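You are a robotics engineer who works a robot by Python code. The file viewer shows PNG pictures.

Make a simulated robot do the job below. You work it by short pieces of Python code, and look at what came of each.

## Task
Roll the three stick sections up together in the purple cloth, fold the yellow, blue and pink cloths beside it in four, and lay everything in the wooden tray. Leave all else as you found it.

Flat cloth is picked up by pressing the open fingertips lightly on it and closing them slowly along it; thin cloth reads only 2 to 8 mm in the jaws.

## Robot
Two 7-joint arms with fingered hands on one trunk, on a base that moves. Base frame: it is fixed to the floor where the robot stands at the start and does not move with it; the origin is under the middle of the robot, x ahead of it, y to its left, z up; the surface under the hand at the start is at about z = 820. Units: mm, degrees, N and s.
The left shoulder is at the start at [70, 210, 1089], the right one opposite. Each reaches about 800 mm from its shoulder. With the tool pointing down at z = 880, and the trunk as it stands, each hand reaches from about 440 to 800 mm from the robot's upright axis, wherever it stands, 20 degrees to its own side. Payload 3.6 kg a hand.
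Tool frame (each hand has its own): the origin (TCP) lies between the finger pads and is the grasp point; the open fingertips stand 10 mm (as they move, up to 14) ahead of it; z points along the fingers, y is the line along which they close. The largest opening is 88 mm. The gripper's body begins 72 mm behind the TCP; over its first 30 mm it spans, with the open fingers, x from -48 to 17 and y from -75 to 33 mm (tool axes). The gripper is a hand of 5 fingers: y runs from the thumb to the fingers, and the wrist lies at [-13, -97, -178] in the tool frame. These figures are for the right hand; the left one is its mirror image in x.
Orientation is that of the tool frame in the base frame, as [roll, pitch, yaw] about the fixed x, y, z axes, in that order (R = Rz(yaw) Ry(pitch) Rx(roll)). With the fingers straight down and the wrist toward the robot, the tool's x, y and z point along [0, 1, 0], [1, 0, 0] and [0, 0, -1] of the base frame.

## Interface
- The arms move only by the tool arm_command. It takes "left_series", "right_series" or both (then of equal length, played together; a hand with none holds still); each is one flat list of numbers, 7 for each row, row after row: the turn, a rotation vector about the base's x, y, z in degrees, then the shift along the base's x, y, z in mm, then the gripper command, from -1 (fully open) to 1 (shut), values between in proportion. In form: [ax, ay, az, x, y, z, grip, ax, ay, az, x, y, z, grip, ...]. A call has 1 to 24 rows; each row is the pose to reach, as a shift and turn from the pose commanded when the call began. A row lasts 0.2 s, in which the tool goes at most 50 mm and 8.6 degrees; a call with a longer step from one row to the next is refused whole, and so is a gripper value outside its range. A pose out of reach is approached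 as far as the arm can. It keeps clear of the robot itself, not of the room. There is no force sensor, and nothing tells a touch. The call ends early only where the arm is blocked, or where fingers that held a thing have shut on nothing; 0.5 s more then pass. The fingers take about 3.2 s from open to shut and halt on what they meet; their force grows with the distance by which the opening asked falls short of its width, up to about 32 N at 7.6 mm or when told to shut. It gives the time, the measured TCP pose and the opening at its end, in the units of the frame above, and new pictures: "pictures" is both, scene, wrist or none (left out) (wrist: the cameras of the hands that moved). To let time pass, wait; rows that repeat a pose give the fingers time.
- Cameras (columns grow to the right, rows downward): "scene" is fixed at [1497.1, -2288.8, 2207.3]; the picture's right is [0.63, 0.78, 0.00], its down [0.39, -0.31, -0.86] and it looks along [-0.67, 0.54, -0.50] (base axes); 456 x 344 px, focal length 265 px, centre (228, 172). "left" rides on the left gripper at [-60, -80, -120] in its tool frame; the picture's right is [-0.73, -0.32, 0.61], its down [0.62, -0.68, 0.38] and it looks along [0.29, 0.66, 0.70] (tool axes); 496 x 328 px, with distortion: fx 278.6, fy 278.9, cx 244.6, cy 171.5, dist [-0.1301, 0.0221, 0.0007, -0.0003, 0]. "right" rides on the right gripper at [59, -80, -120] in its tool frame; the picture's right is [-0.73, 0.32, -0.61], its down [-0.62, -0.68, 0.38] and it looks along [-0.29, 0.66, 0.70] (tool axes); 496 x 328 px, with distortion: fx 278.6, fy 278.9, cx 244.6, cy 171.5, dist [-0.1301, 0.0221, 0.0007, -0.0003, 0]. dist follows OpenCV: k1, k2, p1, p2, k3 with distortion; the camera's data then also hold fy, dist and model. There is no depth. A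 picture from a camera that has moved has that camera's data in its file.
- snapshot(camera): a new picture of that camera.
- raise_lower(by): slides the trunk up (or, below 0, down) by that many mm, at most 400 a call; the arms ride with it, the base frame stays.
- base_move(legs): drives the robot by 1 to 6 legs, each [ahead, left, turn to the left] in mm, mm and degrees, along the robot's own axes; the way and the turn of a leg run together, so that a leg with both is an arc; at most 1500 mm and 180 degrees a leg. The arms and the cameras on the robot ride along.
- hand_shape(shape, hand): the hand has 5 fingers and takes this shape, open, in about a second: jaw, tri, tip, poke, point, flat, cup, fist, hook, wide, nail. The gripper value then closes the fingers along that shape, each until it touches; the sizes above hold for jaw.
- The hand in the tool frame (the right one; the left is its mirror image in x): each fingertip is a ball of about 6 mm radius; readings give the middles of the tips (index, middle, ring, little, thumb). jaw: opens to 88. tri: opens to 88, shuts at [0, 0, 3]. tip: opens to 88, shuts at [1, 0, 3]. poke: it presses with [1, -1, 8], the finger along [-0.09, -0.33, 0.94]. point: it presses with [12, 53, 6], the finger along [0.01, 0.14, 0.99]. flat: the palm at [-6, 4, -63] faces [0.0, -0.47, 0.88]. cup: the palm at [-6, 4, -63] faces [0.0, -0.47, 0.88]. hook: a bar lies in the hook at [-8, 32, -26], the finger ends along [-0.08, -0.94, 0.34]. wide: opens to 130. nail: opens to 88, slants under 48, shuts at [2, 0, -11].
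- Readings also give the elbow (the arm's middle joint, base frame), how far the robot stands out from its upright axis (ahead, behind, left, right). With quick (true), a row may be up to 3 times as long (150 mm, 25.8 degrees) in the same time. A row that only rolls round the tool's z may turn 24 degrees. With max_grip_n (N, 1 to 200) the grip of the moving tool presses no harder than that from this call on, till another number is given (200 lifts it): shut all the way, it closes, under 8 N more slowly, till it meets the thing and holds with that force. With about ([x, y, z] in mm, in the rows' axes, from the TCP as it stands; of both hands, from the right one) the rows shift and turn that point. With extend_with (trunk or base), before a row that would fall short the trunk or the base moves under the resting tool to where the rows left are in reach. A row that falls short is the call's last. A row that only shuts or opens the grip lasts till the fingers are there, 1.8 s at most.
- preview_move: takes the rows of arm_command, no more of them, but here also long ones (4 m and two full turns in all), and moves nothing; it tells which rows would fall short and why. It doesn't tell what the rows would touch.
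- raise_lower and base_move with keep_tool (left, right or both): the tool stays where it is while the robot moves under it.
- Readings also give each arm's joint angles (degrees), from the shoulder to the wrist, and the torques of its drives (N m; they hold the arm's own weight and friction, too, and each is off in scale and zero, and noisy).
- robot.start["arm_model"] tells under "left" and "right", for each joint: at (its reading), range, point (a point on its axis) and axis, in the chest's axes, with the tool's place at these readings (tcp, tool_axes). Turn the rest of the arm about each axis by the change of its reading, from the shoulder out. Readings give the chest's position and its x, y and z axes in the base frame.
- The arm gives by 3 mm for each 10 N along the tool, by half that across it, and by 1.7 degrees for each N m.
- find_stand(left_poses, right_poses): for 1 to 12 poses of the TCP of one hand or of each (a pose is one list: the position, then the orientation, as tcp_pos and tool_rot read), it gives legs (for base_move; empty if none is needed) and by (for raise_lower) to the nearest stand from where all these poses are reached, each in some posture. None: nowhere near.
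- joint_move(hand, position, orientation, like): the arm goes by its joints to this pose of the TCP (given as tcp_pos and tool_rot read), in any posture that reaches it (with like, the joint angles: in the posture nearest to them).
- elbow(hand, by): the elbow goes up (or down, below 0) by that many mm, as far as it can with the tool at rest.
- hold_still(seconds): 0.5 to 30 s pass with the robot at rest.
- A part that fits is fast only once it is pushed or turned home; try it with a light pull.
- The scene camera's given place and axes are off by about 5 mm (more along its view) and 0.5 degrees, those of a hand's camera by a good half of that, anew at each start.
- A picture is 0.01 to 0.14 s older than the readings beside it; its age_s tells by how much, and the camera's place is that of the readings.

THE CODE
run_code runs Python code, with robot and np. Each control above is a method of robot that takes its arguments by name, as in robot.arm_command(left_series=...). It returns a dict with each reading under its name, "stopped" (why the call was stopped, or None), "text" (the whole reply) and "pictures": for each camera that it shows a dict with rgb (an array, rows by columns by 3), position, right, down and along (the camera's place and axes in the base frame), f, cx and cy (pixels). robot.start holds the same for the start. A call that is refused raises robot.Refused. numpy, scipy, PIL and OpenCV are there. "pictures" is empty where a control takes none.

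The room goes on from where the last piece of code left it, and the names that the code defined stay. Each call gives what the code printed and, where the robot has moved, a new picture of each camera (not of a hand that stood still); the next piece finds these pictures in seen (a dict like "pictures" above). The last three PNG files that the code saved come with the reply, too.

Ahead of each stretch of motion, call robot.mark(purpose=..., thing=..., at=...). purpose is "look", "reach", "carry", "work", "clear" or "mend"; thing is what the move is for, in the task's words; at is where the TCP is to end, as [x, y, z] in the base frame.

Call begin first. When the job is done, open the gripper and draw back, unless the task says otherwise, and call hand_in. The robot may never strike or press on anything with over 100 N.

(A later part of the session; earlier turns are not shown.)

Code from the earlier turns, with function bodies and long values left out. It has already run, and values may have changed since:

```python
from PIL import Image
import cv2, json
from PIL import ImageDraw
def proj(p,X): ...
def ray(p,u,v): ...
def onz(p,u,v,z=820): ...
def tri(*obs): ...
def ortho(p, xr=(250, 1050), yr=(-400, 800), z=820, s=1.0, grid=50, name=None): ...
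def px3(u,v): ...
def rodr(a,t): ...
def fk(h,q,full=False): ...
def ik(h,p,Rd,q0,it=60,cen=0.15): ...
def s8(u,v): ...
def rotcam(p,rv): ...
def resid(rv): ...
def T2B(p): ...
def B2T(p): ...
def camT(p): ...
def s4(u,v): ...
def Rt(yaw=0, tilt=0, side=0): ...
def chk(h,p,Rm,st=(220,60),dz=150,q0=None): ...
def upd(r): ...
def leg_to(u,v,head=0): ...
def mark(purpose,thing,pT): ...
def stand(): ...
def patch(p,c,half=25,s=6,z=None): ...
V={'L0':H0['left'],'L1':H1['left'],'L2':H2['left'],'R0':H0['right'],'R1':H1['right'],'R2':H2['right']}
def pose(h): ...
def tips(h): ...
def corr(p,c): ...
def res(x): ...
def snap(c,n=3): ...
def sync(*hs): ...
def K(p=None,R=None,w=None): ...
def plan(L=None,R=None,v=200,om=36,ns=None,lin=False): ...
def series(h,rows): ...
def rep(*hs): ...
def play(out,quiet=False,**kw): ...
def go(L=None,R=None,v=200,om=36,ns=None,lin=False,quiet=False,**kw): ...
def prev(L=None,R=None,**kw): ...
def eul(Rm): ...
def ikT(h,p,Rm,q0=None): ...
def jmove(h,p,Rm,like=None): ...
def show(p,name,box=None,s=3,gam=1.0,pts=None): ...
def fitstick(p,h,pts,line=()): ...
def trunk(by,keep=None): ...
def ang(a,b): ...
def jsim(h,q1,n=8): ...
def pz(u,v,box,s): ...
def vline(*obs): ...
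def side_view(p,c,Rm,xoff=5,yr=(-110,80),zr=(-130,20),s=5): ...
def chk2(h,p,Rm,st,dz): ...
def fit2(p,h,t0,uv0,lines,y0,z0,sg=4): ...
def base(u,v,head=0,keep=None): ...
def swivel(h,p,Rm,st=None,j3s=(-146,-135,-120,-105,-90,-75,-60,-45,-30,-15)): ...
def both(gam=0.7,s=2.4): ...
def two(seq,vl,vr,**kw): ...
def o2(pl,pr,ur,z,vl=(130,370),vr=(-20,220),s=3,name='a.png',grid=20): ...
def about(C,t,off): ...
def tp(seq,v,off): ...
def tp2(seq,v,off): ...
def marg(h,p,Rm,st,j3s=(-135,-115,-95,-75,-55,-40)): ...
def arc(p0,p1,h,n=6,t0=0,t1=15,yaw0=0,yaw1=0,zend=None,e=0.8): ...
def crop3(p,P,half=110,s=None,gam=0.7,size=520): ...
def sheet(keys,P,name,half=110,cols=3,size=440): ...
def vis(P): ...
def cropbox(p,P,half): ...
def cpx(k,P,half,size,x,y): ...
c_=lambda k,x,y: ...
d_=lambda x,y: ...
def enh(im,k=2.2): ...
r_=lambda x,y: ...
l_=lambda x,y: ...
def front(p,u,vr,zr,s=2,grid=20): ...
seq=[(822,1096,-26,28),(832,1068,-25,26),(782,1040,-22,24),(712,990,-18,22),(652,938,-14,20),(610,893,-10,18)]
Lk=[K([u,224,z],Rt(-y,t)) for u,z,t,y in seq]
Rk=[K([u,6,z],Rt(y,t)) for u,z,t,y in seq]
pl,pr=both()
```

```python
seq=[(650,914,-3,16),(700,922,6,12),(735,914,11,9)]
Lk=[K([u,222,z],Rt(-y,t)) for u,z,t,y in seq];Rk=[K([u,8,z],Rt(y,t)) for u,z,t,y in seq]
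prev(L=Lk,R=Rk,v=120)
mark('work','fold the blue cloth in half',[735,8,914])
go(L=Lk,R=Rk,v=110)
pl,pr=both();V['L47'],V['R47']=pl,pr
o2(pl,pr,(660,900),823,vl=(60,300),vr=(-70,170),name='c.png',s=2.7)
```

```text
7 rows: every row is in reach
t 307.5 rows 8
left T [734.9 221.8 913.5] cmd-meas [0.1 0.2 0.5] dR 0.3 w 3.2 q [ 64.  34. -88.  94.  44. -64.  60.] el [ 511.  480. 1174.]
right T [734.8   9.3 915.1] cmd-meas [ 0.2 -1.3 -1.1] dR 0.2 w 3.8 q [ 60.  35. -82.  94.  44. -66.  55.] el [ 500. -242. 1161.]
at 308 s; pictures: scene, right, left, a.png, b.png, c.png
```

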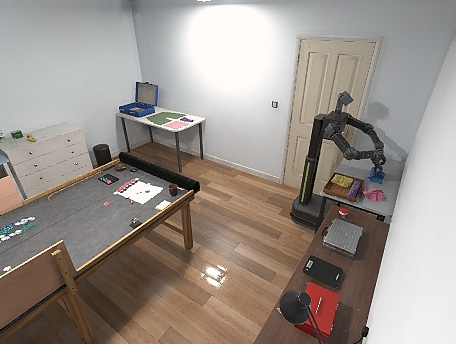

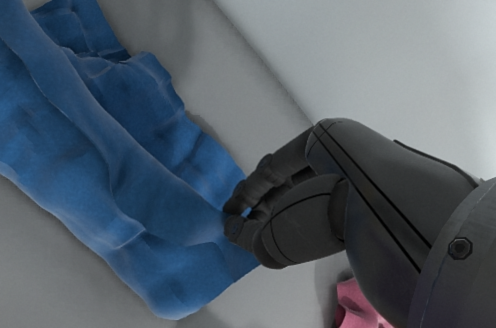

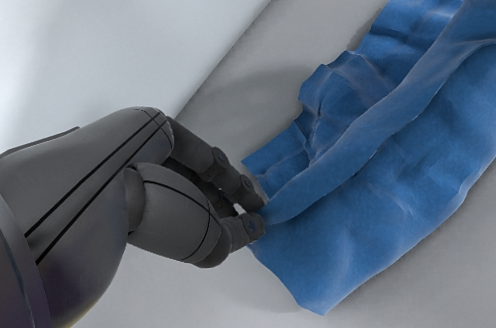

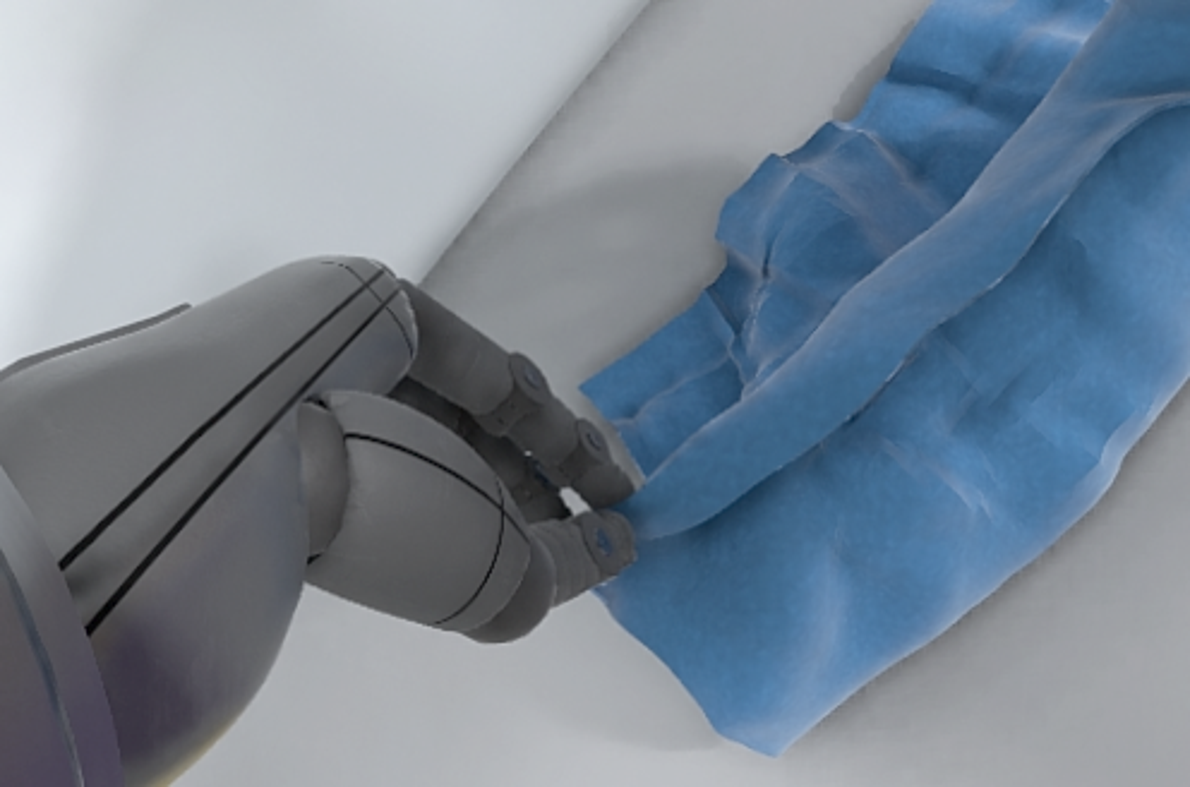

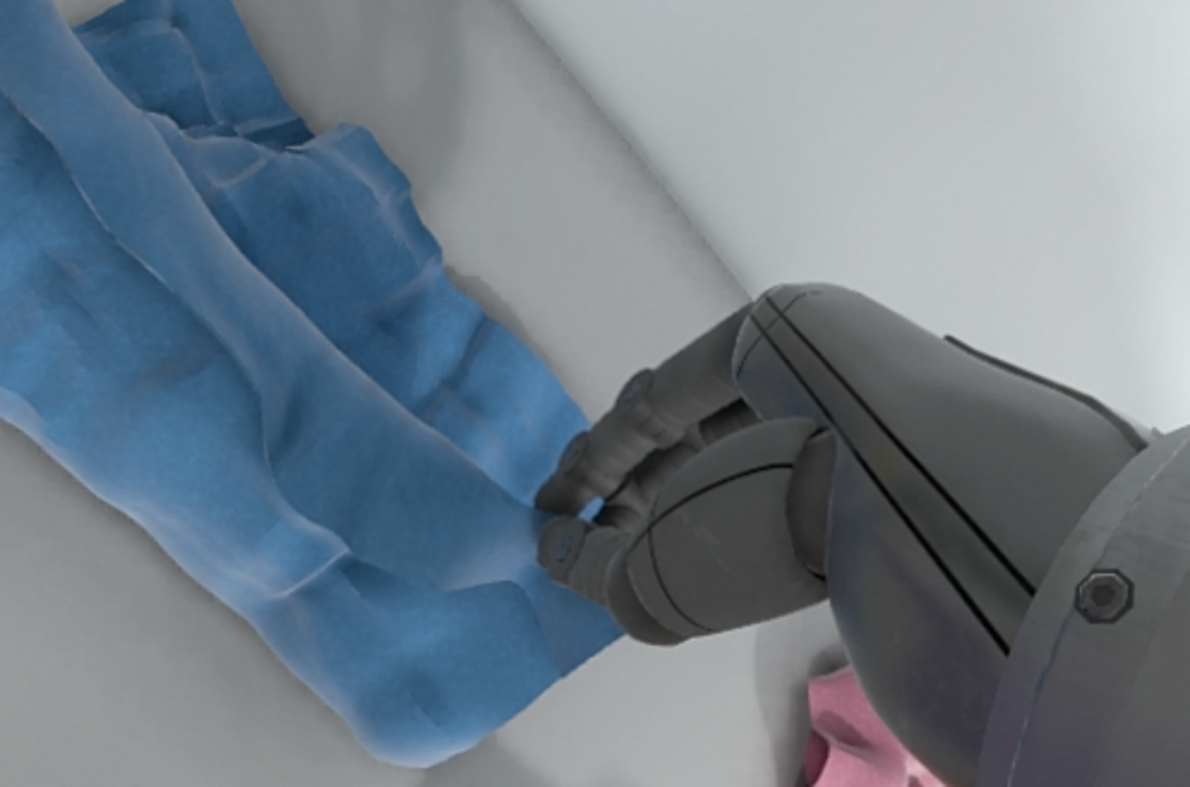

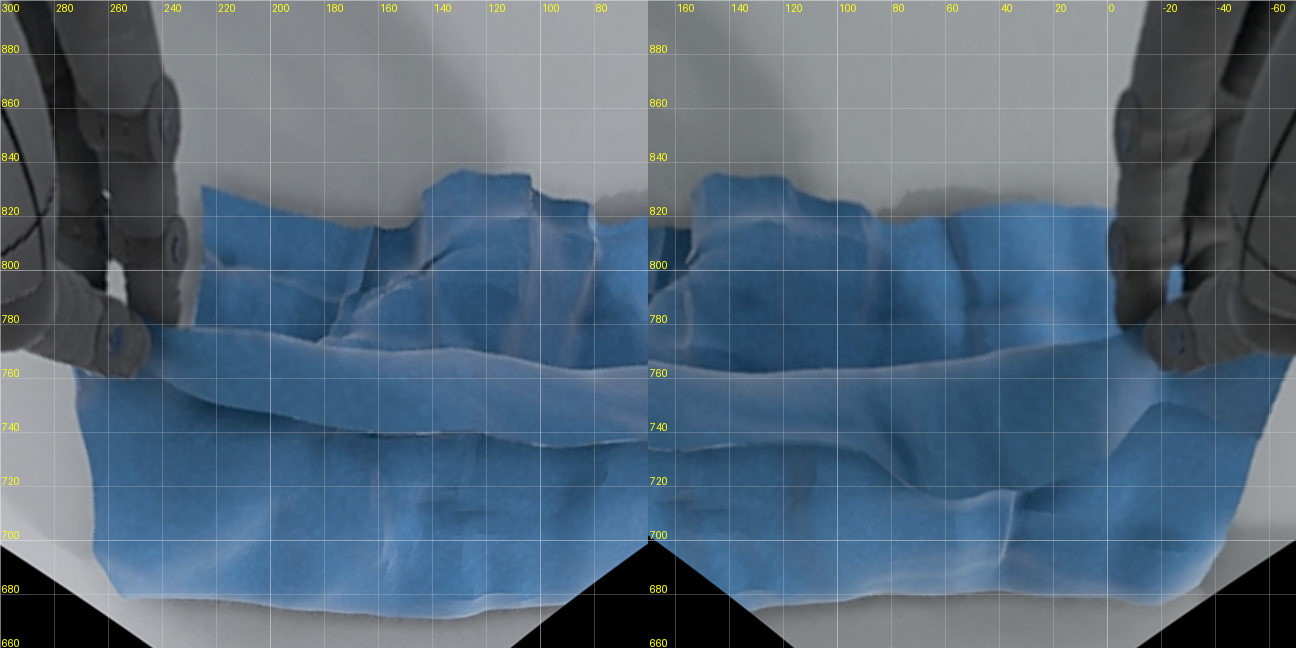

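```python
Lk=[K([775,215,890],Rt(-6,14)),K([797,211,860],Rt(-3,15)),K([802,210,845],Rt(-2,15))]
Rk=[K([772,1,890],Rt(6,14)),K([792,-3,860],Rt(3,15)),K([796,-4,845],Rt(2,15))]
prev(L=Lk,R=Rk,v=100)
mark('work','fold the blue cloth in half',[796,-4,845])
go(L=Lk,R=Rk,v=100)
pl,pr=both();V['L48'],V['R48']=pl,pr
o2(pl,pr,(680,900),825,vl=(60,300),vr=(-70,170),name='c.png',s=2.7)
```

```text
6 rows: every row is in reach
t 309.2 rows 6
left T [802.2 209.8 843.9] cmd-meas [-0.2  0.2  1.1] dR 0.3 w 3.2 q [ 62.  16. -88.  57.  52. -55.  50.] el [ 535.  391. 1149.]
right T [796.   -3.5 845.4] cmd-meas [ 0.  -0.5 -0.4] dR 0.1 w 3.8 q [ 59.  22. -82.  62.  50. -56.  46.] el [ 520. -178. 1142.]
at 309 s; pictures: scene, right, left, a.png, b.png, c.png
```

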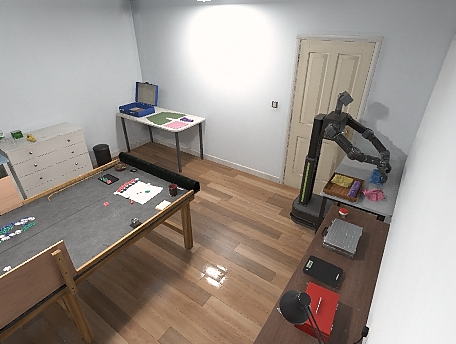

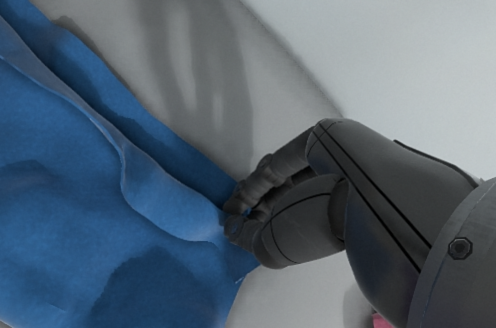

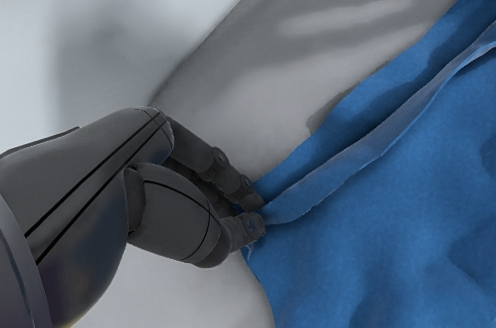

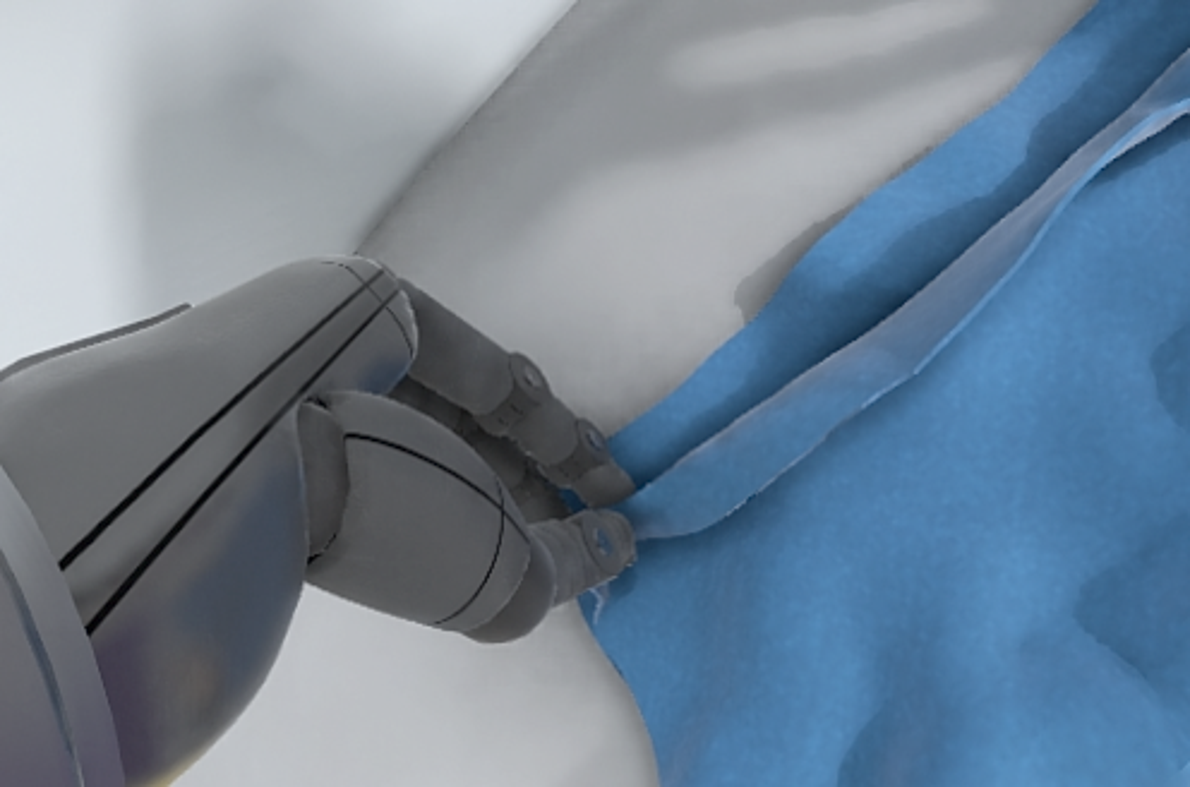

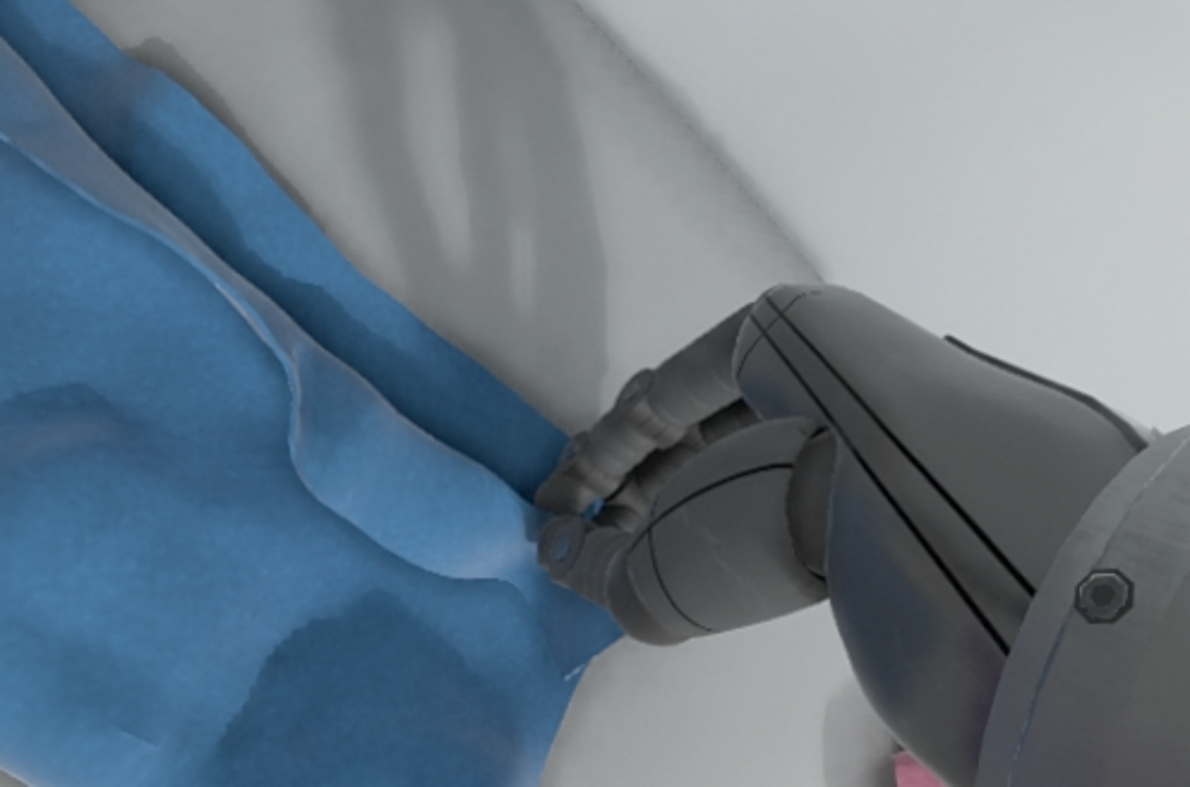

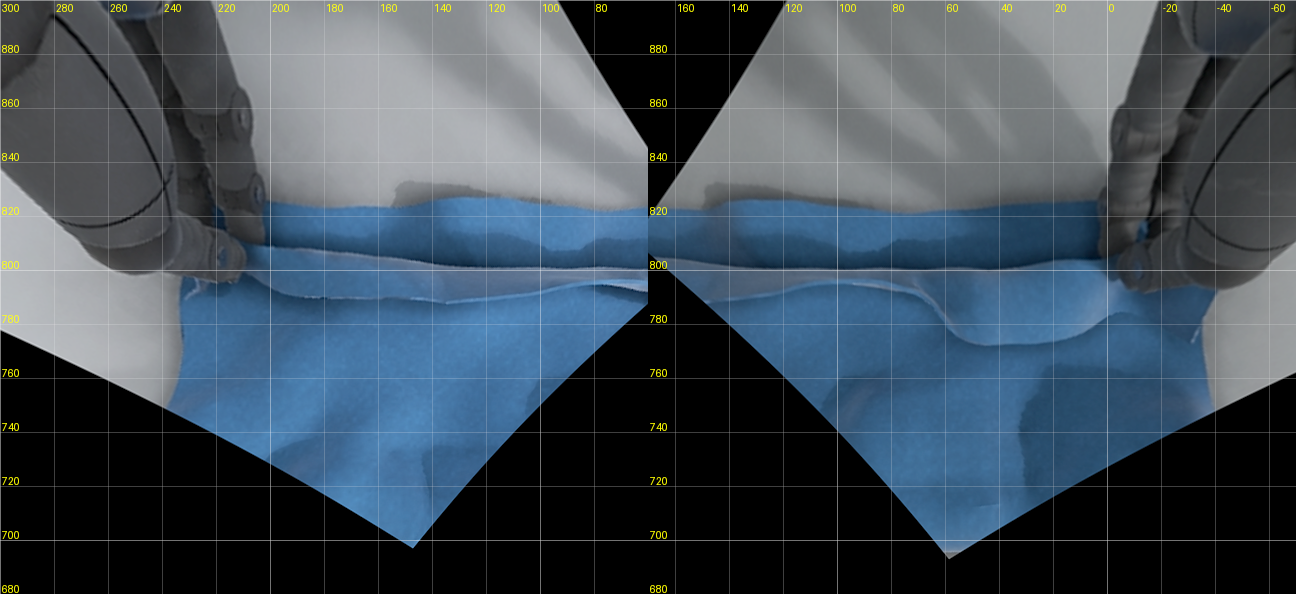

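```python
mark('clear','let go of the blue cloth',[770,-10,925])
go(L=[K([802,210,845],Rt(-2,15),18)],R=[K([796,-4,845],Rt(2,15),18)],ns=[3],lin=True)
Lk=[K([810,210,862],Rt(-2,14),22),K([800,222,900],Rt(-6,9),26),K([775,240,930],Rt(-10,4),28)]
Rk=[K([805,-4,862],Rt(2,14),22),K([795,-10,900],Rt(8,9),26),K([770,-18,930],Rt(14,4),30)]
prev(L=Lk,R=Rk,v=130)
go(L=Lk,R=Rk,v=130)
pl,pr=both();V['L49'],V['R49']=pl,pr
o2(pl,pr,(660,880),825,vl=(60,300),vr=(-70,170),name='c.png',s=2.7)
```

```text
t 310.7 rows 3
left T [802.1 209.7 843.8] cmd-meas [-0.1  0.3  1.2] dR 0.3 w 18.9 q [ 62.  16. -88.  57.  52. -55.  50.] el [ 535.  391. 1149.]
right T [796.1  -3.5 845.5] cmd-meas [-0.1 -0.5 -0.5] dR 0.2 w 16.5 q [ 59.  22. -82.  62.  49. -56.  46.] el [ 520. -178. 1142.]
5 rows: every row is in reach
t 312.4 rows 5
left T [774.6 240.  929.2] cmd-meas [ 0.4 -0.   0.8] dR 0.2 w 28.6 q [ 66.  36. -88.  91.  42. -58.  58.] el [ 511.  488. 1184.]
right T [769.8 -17.5 930.6] cmd-meas [ 0.2 -0.5 -0.6] dR 0.2 w 28.6 q [ 61.  39. -80.  92.  43. -57.  47.] el [ 491. -260. 1169.]
at 312 s; pictures: scene, right, left, a.png, b.png, c.png
```

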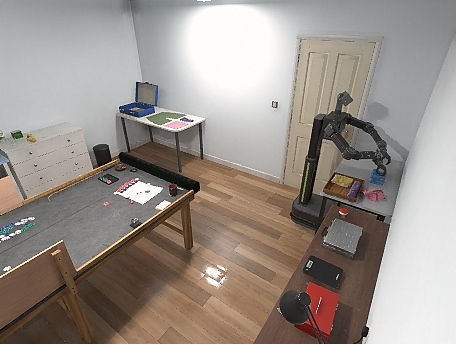

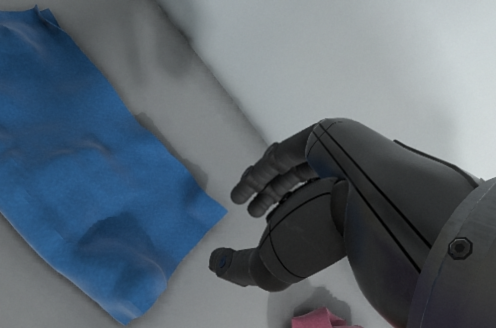

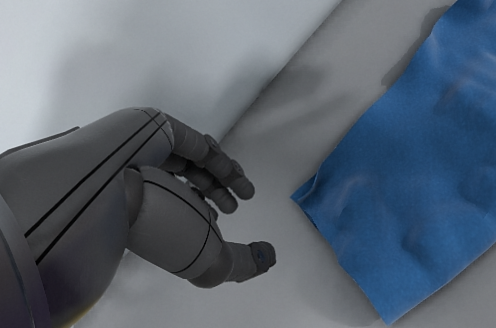

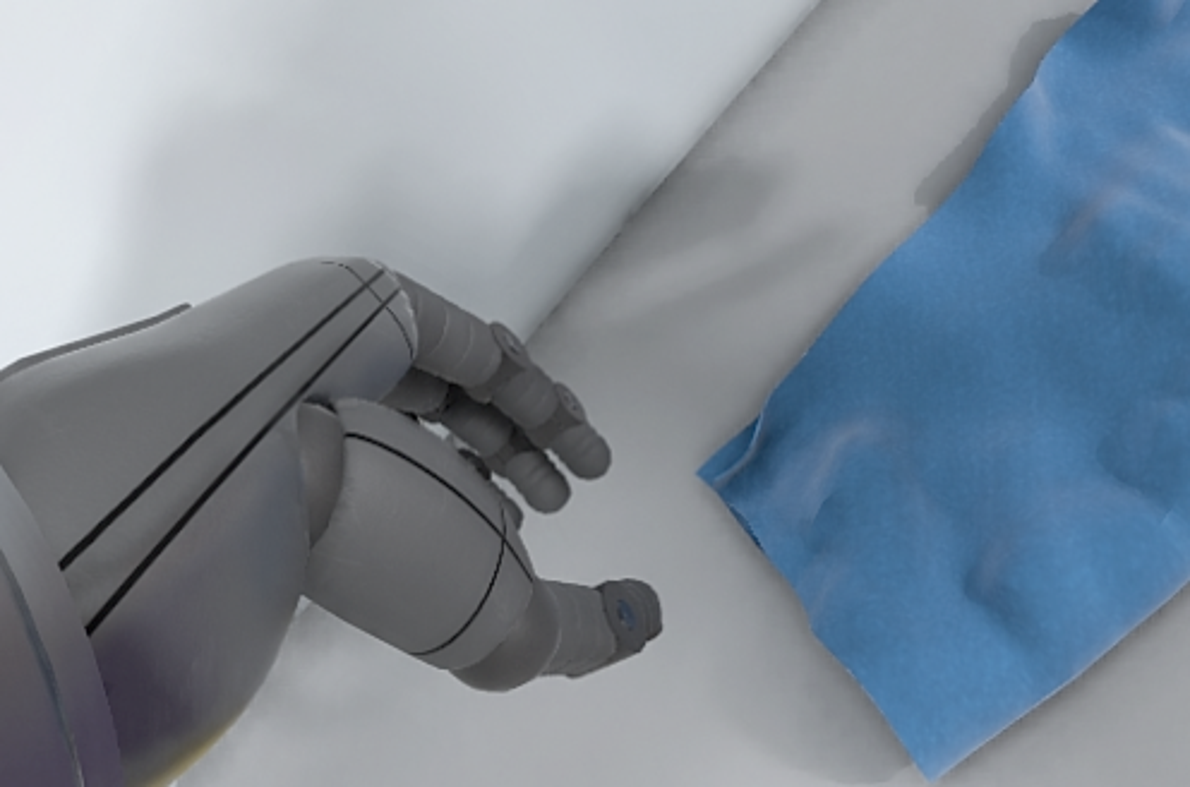

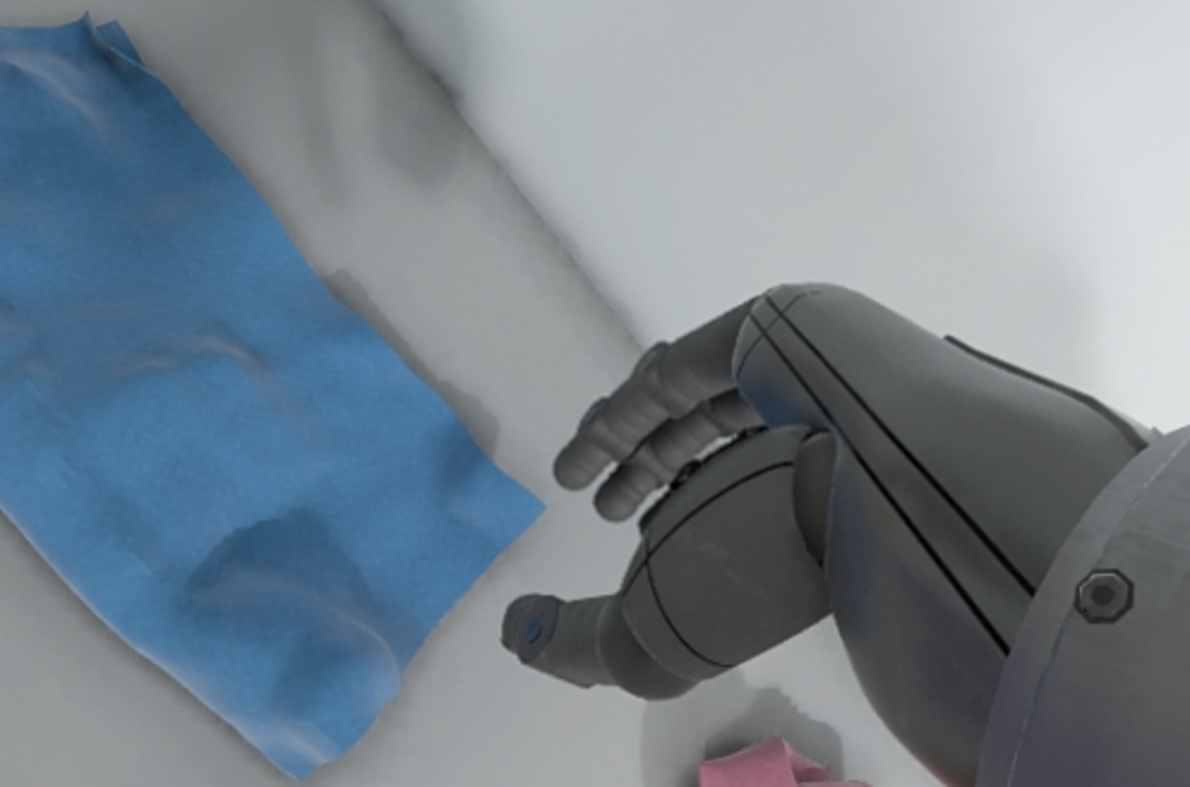

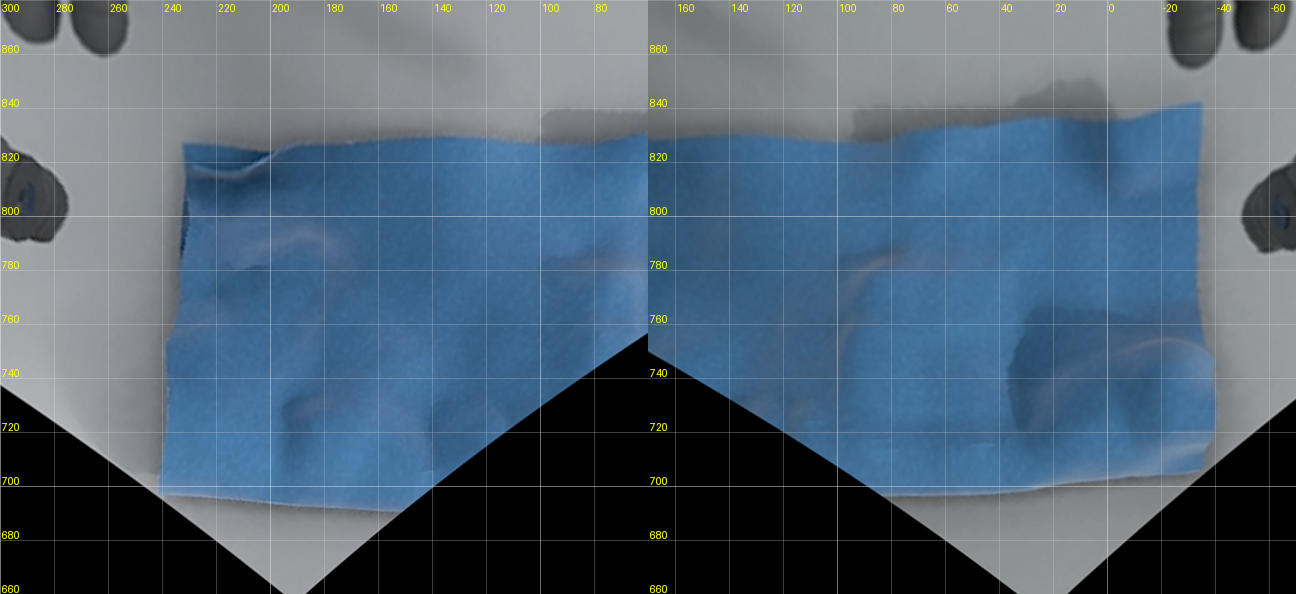

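```python
rep();print(stand())
P=[([762,96,828],Rt(91,-7)),([740,60,1000],Rt(91,-4)),([560,-200,1030],Rt(90,0)),([490,-400,1000],Rt(90,0)),([490,-290,862],Rt(90,20))]
for st in [(199,122,0,1245),(220,122,0,1265),(220,60,0,1250),(220,20,0,1240),(220,40,8,1270),(200,-20,0,1290),(200,-80,0,1290)]:
    print(st,[marg('right',p,R_,st) for p,R_ in P])
PP=[785,-255,835];kp=vis(PP);print(kp)
sheet(['R0','R1','L20','R20','L40','L9'],PP,'a.png',half=150)
```

```text
left T [774.6 240.  929.2] cmd-meas [ 0.4 -0.   0.8] dR 0.2 w 28.6 q [ 66.  36. -88.  91.  42. -58.  58.] el [ 511.  488. 1184.]
right T [769.8 -17.5 930.6] cmd-meas [ 0.2 -0.5 -0.6] dR 0.2 w 28.6 q [ 61.  39. -80.  92.  43. -57.  47.] el [ 491. -260. 1169.]
[ 198.8  122.    -0.2 1289.9]
(199, 122, 0, 1245) ['-16/11/31/24/16/10', '-2/24/26/16/5/-5', '12/11/11/11/11/10', '-59/-11/-7/-3/2/-15', '12/30/31/31/31/31']
(220, 122, 0, 1265) ['-16/13/34/27/18/11', '1/28/29/19/7/-4', '12/14/14/15/16/17', '-26/-77/-2/3/8/x', '12/30/30/30/30/30']
(220, 60, 0, 1250) ['-15/15/34/28/19/13', '-4/28/31/19/6/-5', '12/18/18/18/17/16', '-32/-6/2/9/15/x', '12/20/20/20/20/20']
(220, 20, 0, 1240) ['-15/16/28/27/20/14', '-7/28/32/19/6/-5', '12/14/14/14/14/13', '-54/-4/5/12/18/x', '12/14/14/14/14/14']
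(220, 40, 8, 1270) ['-18/15/41/34/25/17', '5/32/35/24/11/1', '12/12/12/12/12/12', 'x/-130/12/10/x/x', '12/18/18/18/18/18']
(200, -20, 0, 1290) ['x/x/x/x/x/x', '-9/25/33/21/9/0', '12/18/18/18/18/11', '7/14/19/22/27/19', '12/22/22/22/22/18']
(200, -80, 0, 1290) ['x/x/x/x/x/x', '-10/21/24/22/12/4', '12/16/16/16/14/4', '12/20/20/20/20/20', '12/19/19/19/14/7']
['R0', 'R1', 'L20', 'R20', 'R21', 'R23', 'L40']
at 312 s; pictures: a.png
```

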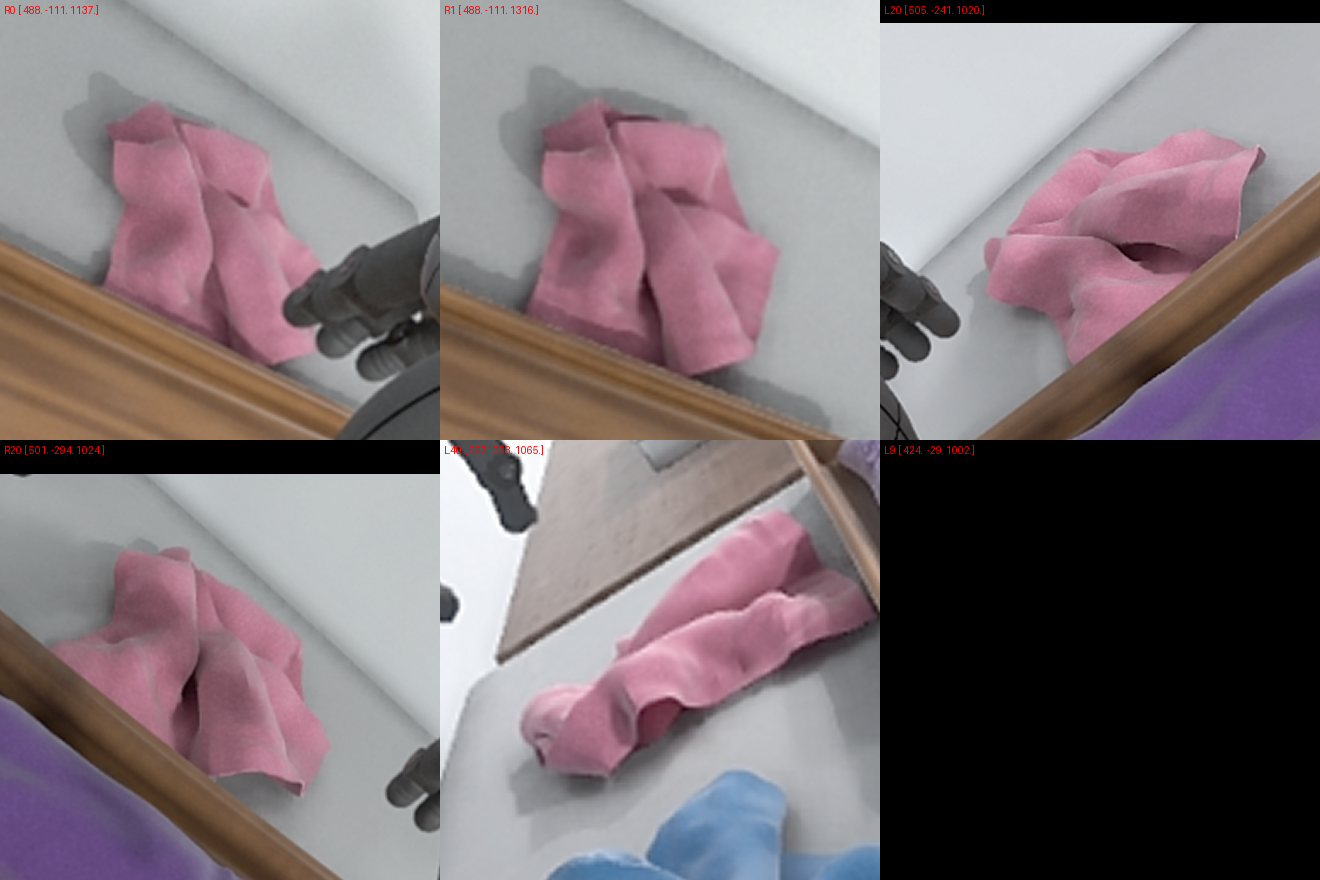

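```python
for st in [(205,-90,0,1245),(205,-60,0,1245)]: print(st,[marg('right',p,R_,st) for p,R_ in P[2:]])
Lk=[K([775,262,960],Rt(-18,-2),28),K([775,285,990],Rt(-26,-8),28)]
Rk=[K([765,35,935],Rt(52,0),32),K([762,92,930],Rt(91,-2),34)]
prev(L=Lk,R=Rk)
mark('reach','blue cloth, middle of the strip',[762,96,828])
go(L=Lk,R=Rk)
trunk(-45)
pl,pr=both();V['L50'],V['R50']=pl,pr
o2(pl,pr,(660,880),825,vl=(40,280),vr=(20,260),name='c.png',s=2.7)
```

```text
(205, -90, 0, 1245) ['12/13/13/13/11/0', '7/14/15/15/15/15', '12/11/11/11/10/2']
(205, -60, 0, 1245) ['12/13/13/13/13/4', '0/10/15/19/19/19', '12/12/12/12/12/9']
12 rows: every row is in reach
t 316.1 rows 12
left T [774.8 286.  989. ] cmd-meas [ 0.2 -1.   1. ] dR 0.3 w 28.6 q [ 69.  52. -87. 102.  46. -40.  40.] el [ 467.  555. 1214.]
right T [761.8  93.  930.1] cmd-meas [ 0.2 -1.  -0.1] dR 0.1 w 33.2 q [ 64.  21. -79.  61. 104. -58. -64.] el [ 537. -172. 1167.]
stand [ 198.8  122.    -0.2 1246.6]
left T [775.  285.9 944.9] cmd-meas [0. 0. 0.] dR 0.0 w 28.6 q [ 69.  52. -88. 102.  46. -40.  41.] el [ 468.  554. 1172.]
right T [761.6  92.2 885.6] cmd-meas [0. 0. 0.] dR 0.0 w 33.2 q [ 64.  21. -79.  61. 104. -58. -65.] el [ 536. -171. 1124.]
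at 317 s; pictures: scene, right, left, a.png, b.png, c.png
```

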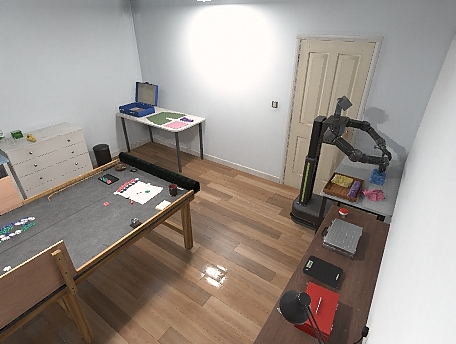

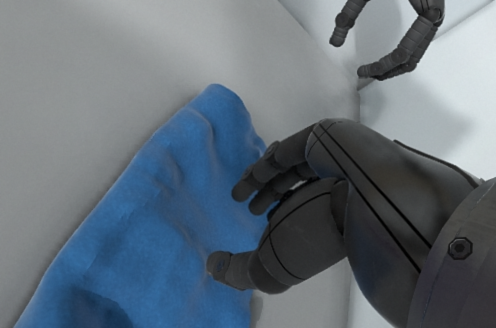

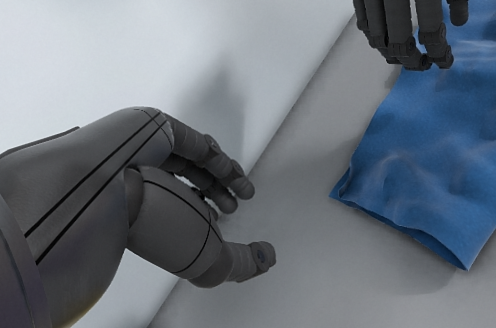

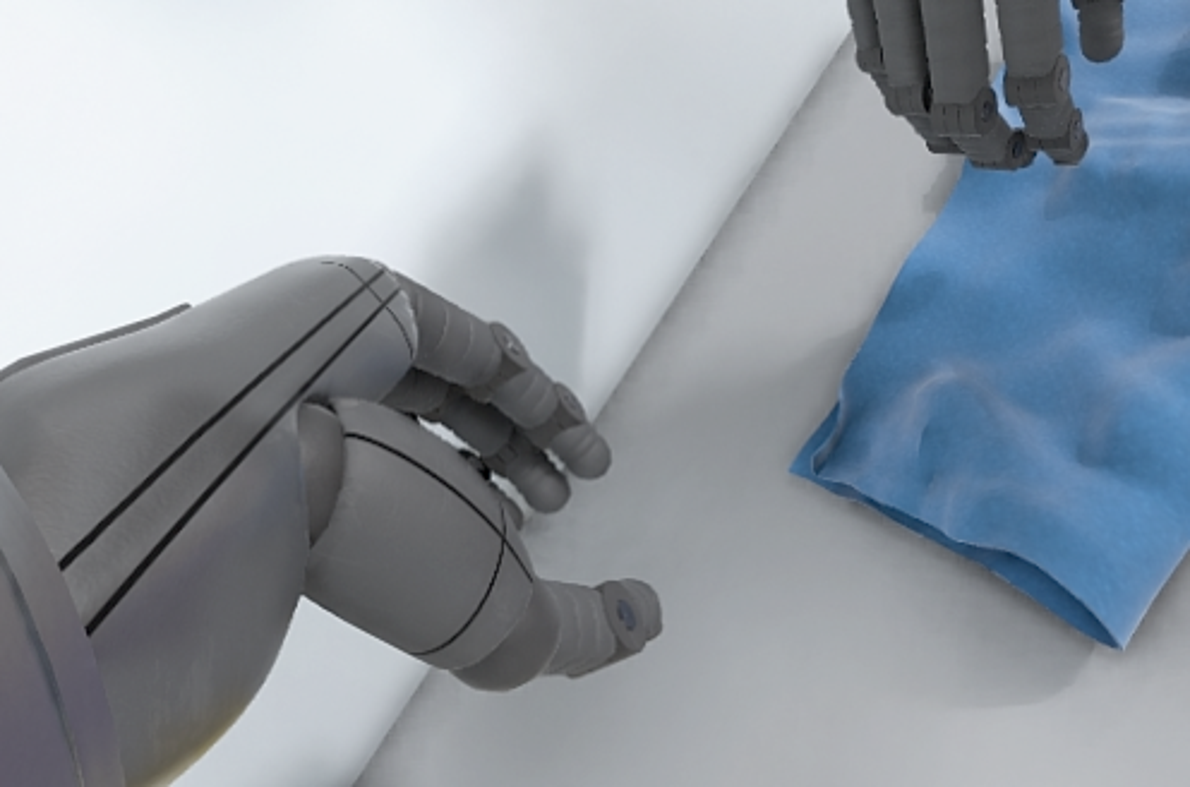

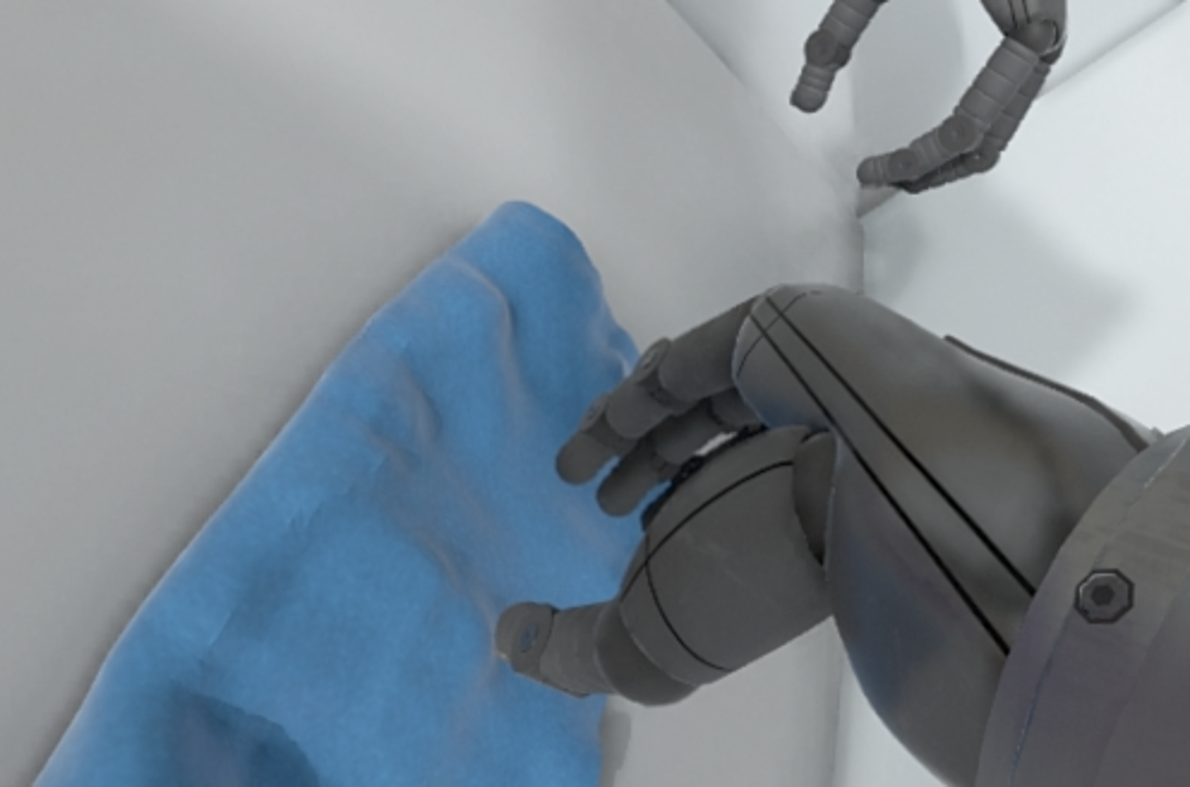

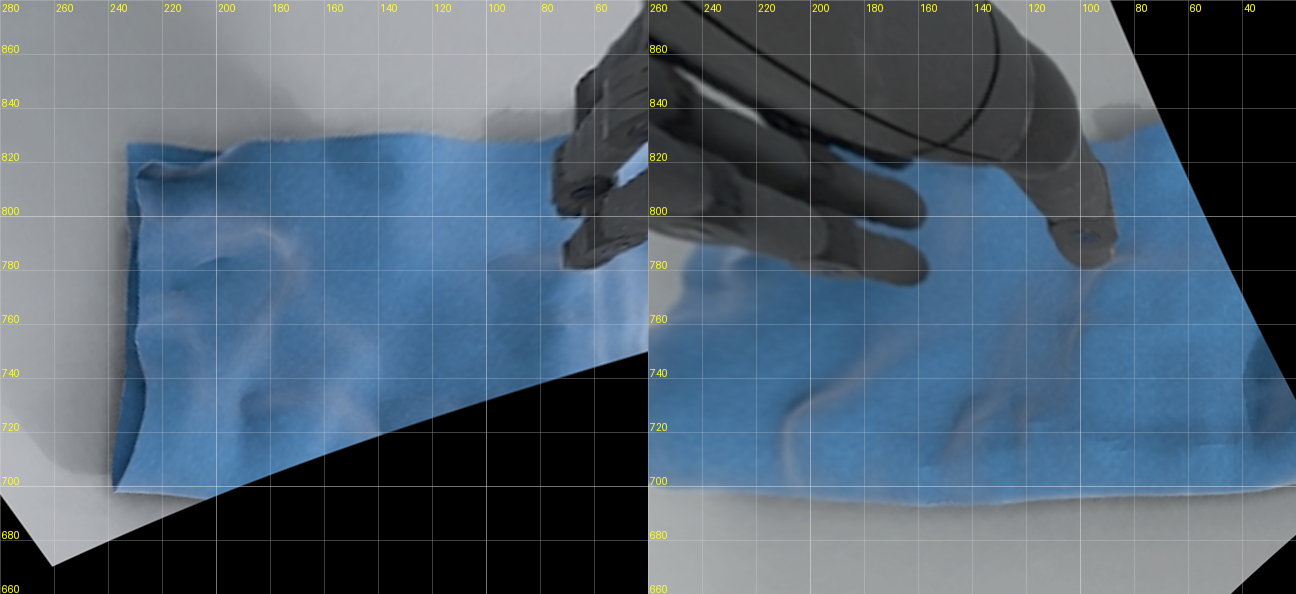

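```python
go(R=[K([761,92,855],Rt(91,-2),38),K([761,92,828.3],Rt(91,-2),38)],v=100)
print(tips('right'))
mark('work','pinch the blue cloth for its second fold',[761,92,828])
go(R=[K([761,92,828],Rt(91,-8),0)],ns=[11],lin=True,max_grip_n=14)
print(tips('right'))
pl,pr=both()
```

```text
t 318.5 rows 4
right T [761.4  92.5 831.5] cmd-meas [-0.4 -0.5 -3.2] dR 0.1 w 37.3 q [ 59.  16. -77.  50. 103. -57. -73.] el [ 530. -145. 1098.]
[[755.6 118.4 829.6]
 [770.1 118.6 829.2]
 [784.  117.7 832.2]
 [796.7 119.5 842.9]
 [761.2  66.2 828.7]]
t 321.1 rows 11
right T [762.1  93.  830.2] cmd-meas [-1.1 -1.  -2.2] dR 0.2 w 8.9 q [ 57.  16. -73.  48. 108. -58. -81.] el [ 523. -148. 1088.]
[[755.6 103.4 828.5]
 [771.2 103.8 828.5]
 [786.4  99.1 831.1]
 [797.6  98.8 841.5]
 [760.4  89.4 829.6]]
at 321 s; pictures: scene, right, a.png, b.png
```

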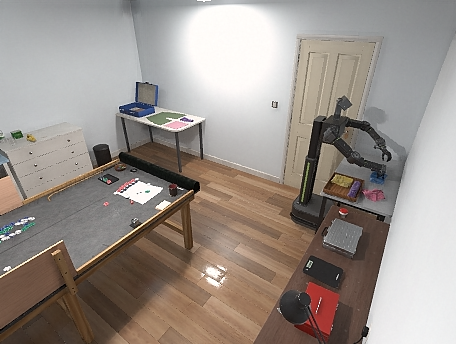

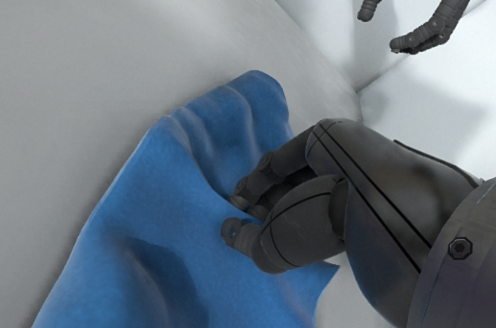

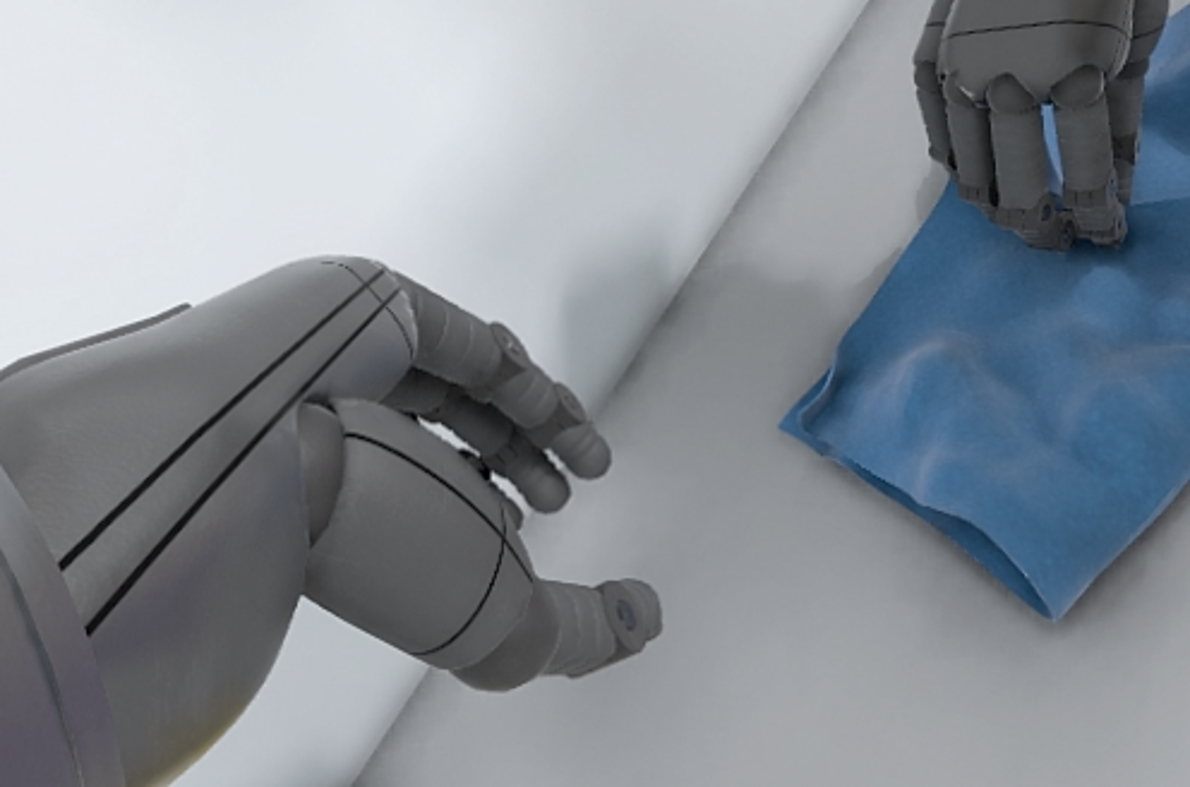

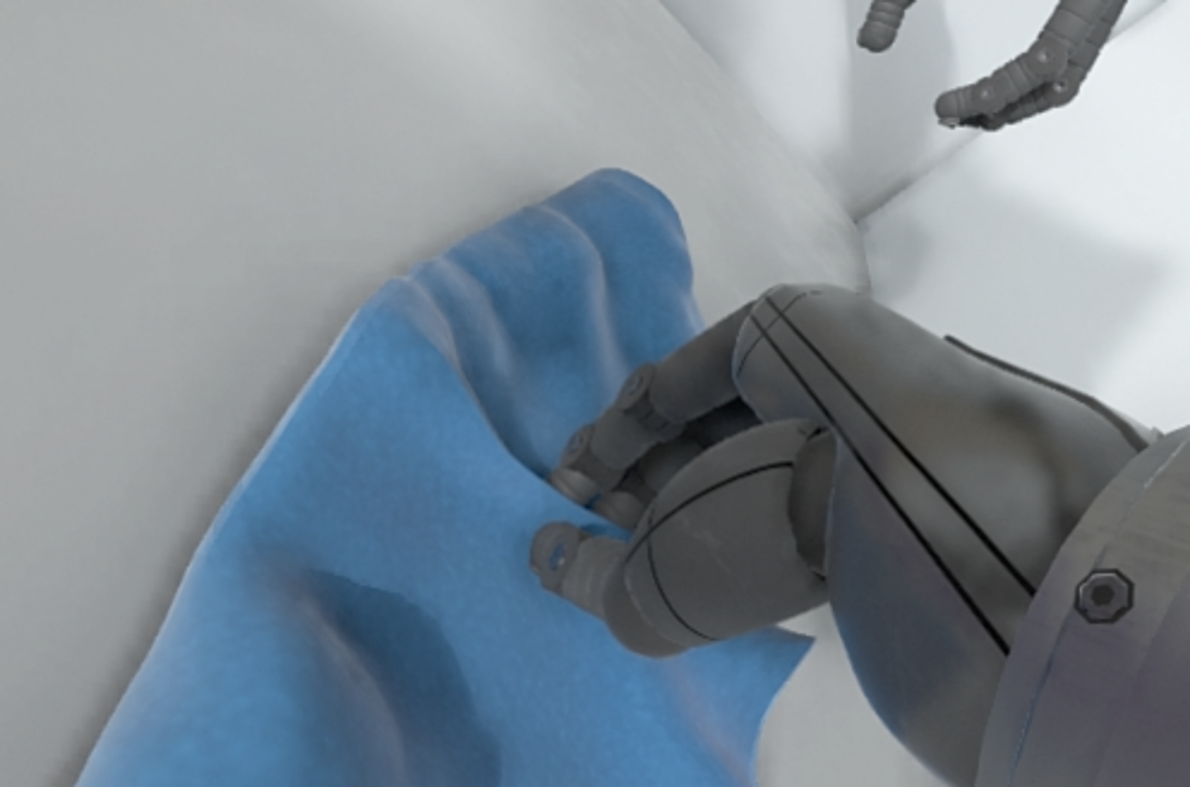

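```python
Rk=[K([761,94,900],Rt(91,-6)),K([755,88,965],Rt(91,-5)),K([725,45,1015],Rt(90,-3))]
prev(R=Rk,v=130)
mark('work','fold the blue cloth a second time by lifting its middle',[725,45,1015])
go(R=Rk,v=120)
pl,pr=both();V['L51'],V['R51']=pl,pr
ps=snap('scene',8);show(ps,'c.png',box=(345,135,405,195),s=14,gam=0.8,pts=[np.array([725,45,z]) for z in (1015,965,915,865)])
```

```text
9 rows: every row is in reach
t 323.8 rows 11
right T [ 724.9   44.7 1014.8] cmd-meas [0.1 0.3 0.2] dR 0.1 w 7.6 q [ 73.  38. -75.  88. 105. -65. -48.] el [ 515. -256. 1177.]
at 325 s; pictures: scene, right, a.png, b.png, c.png
```

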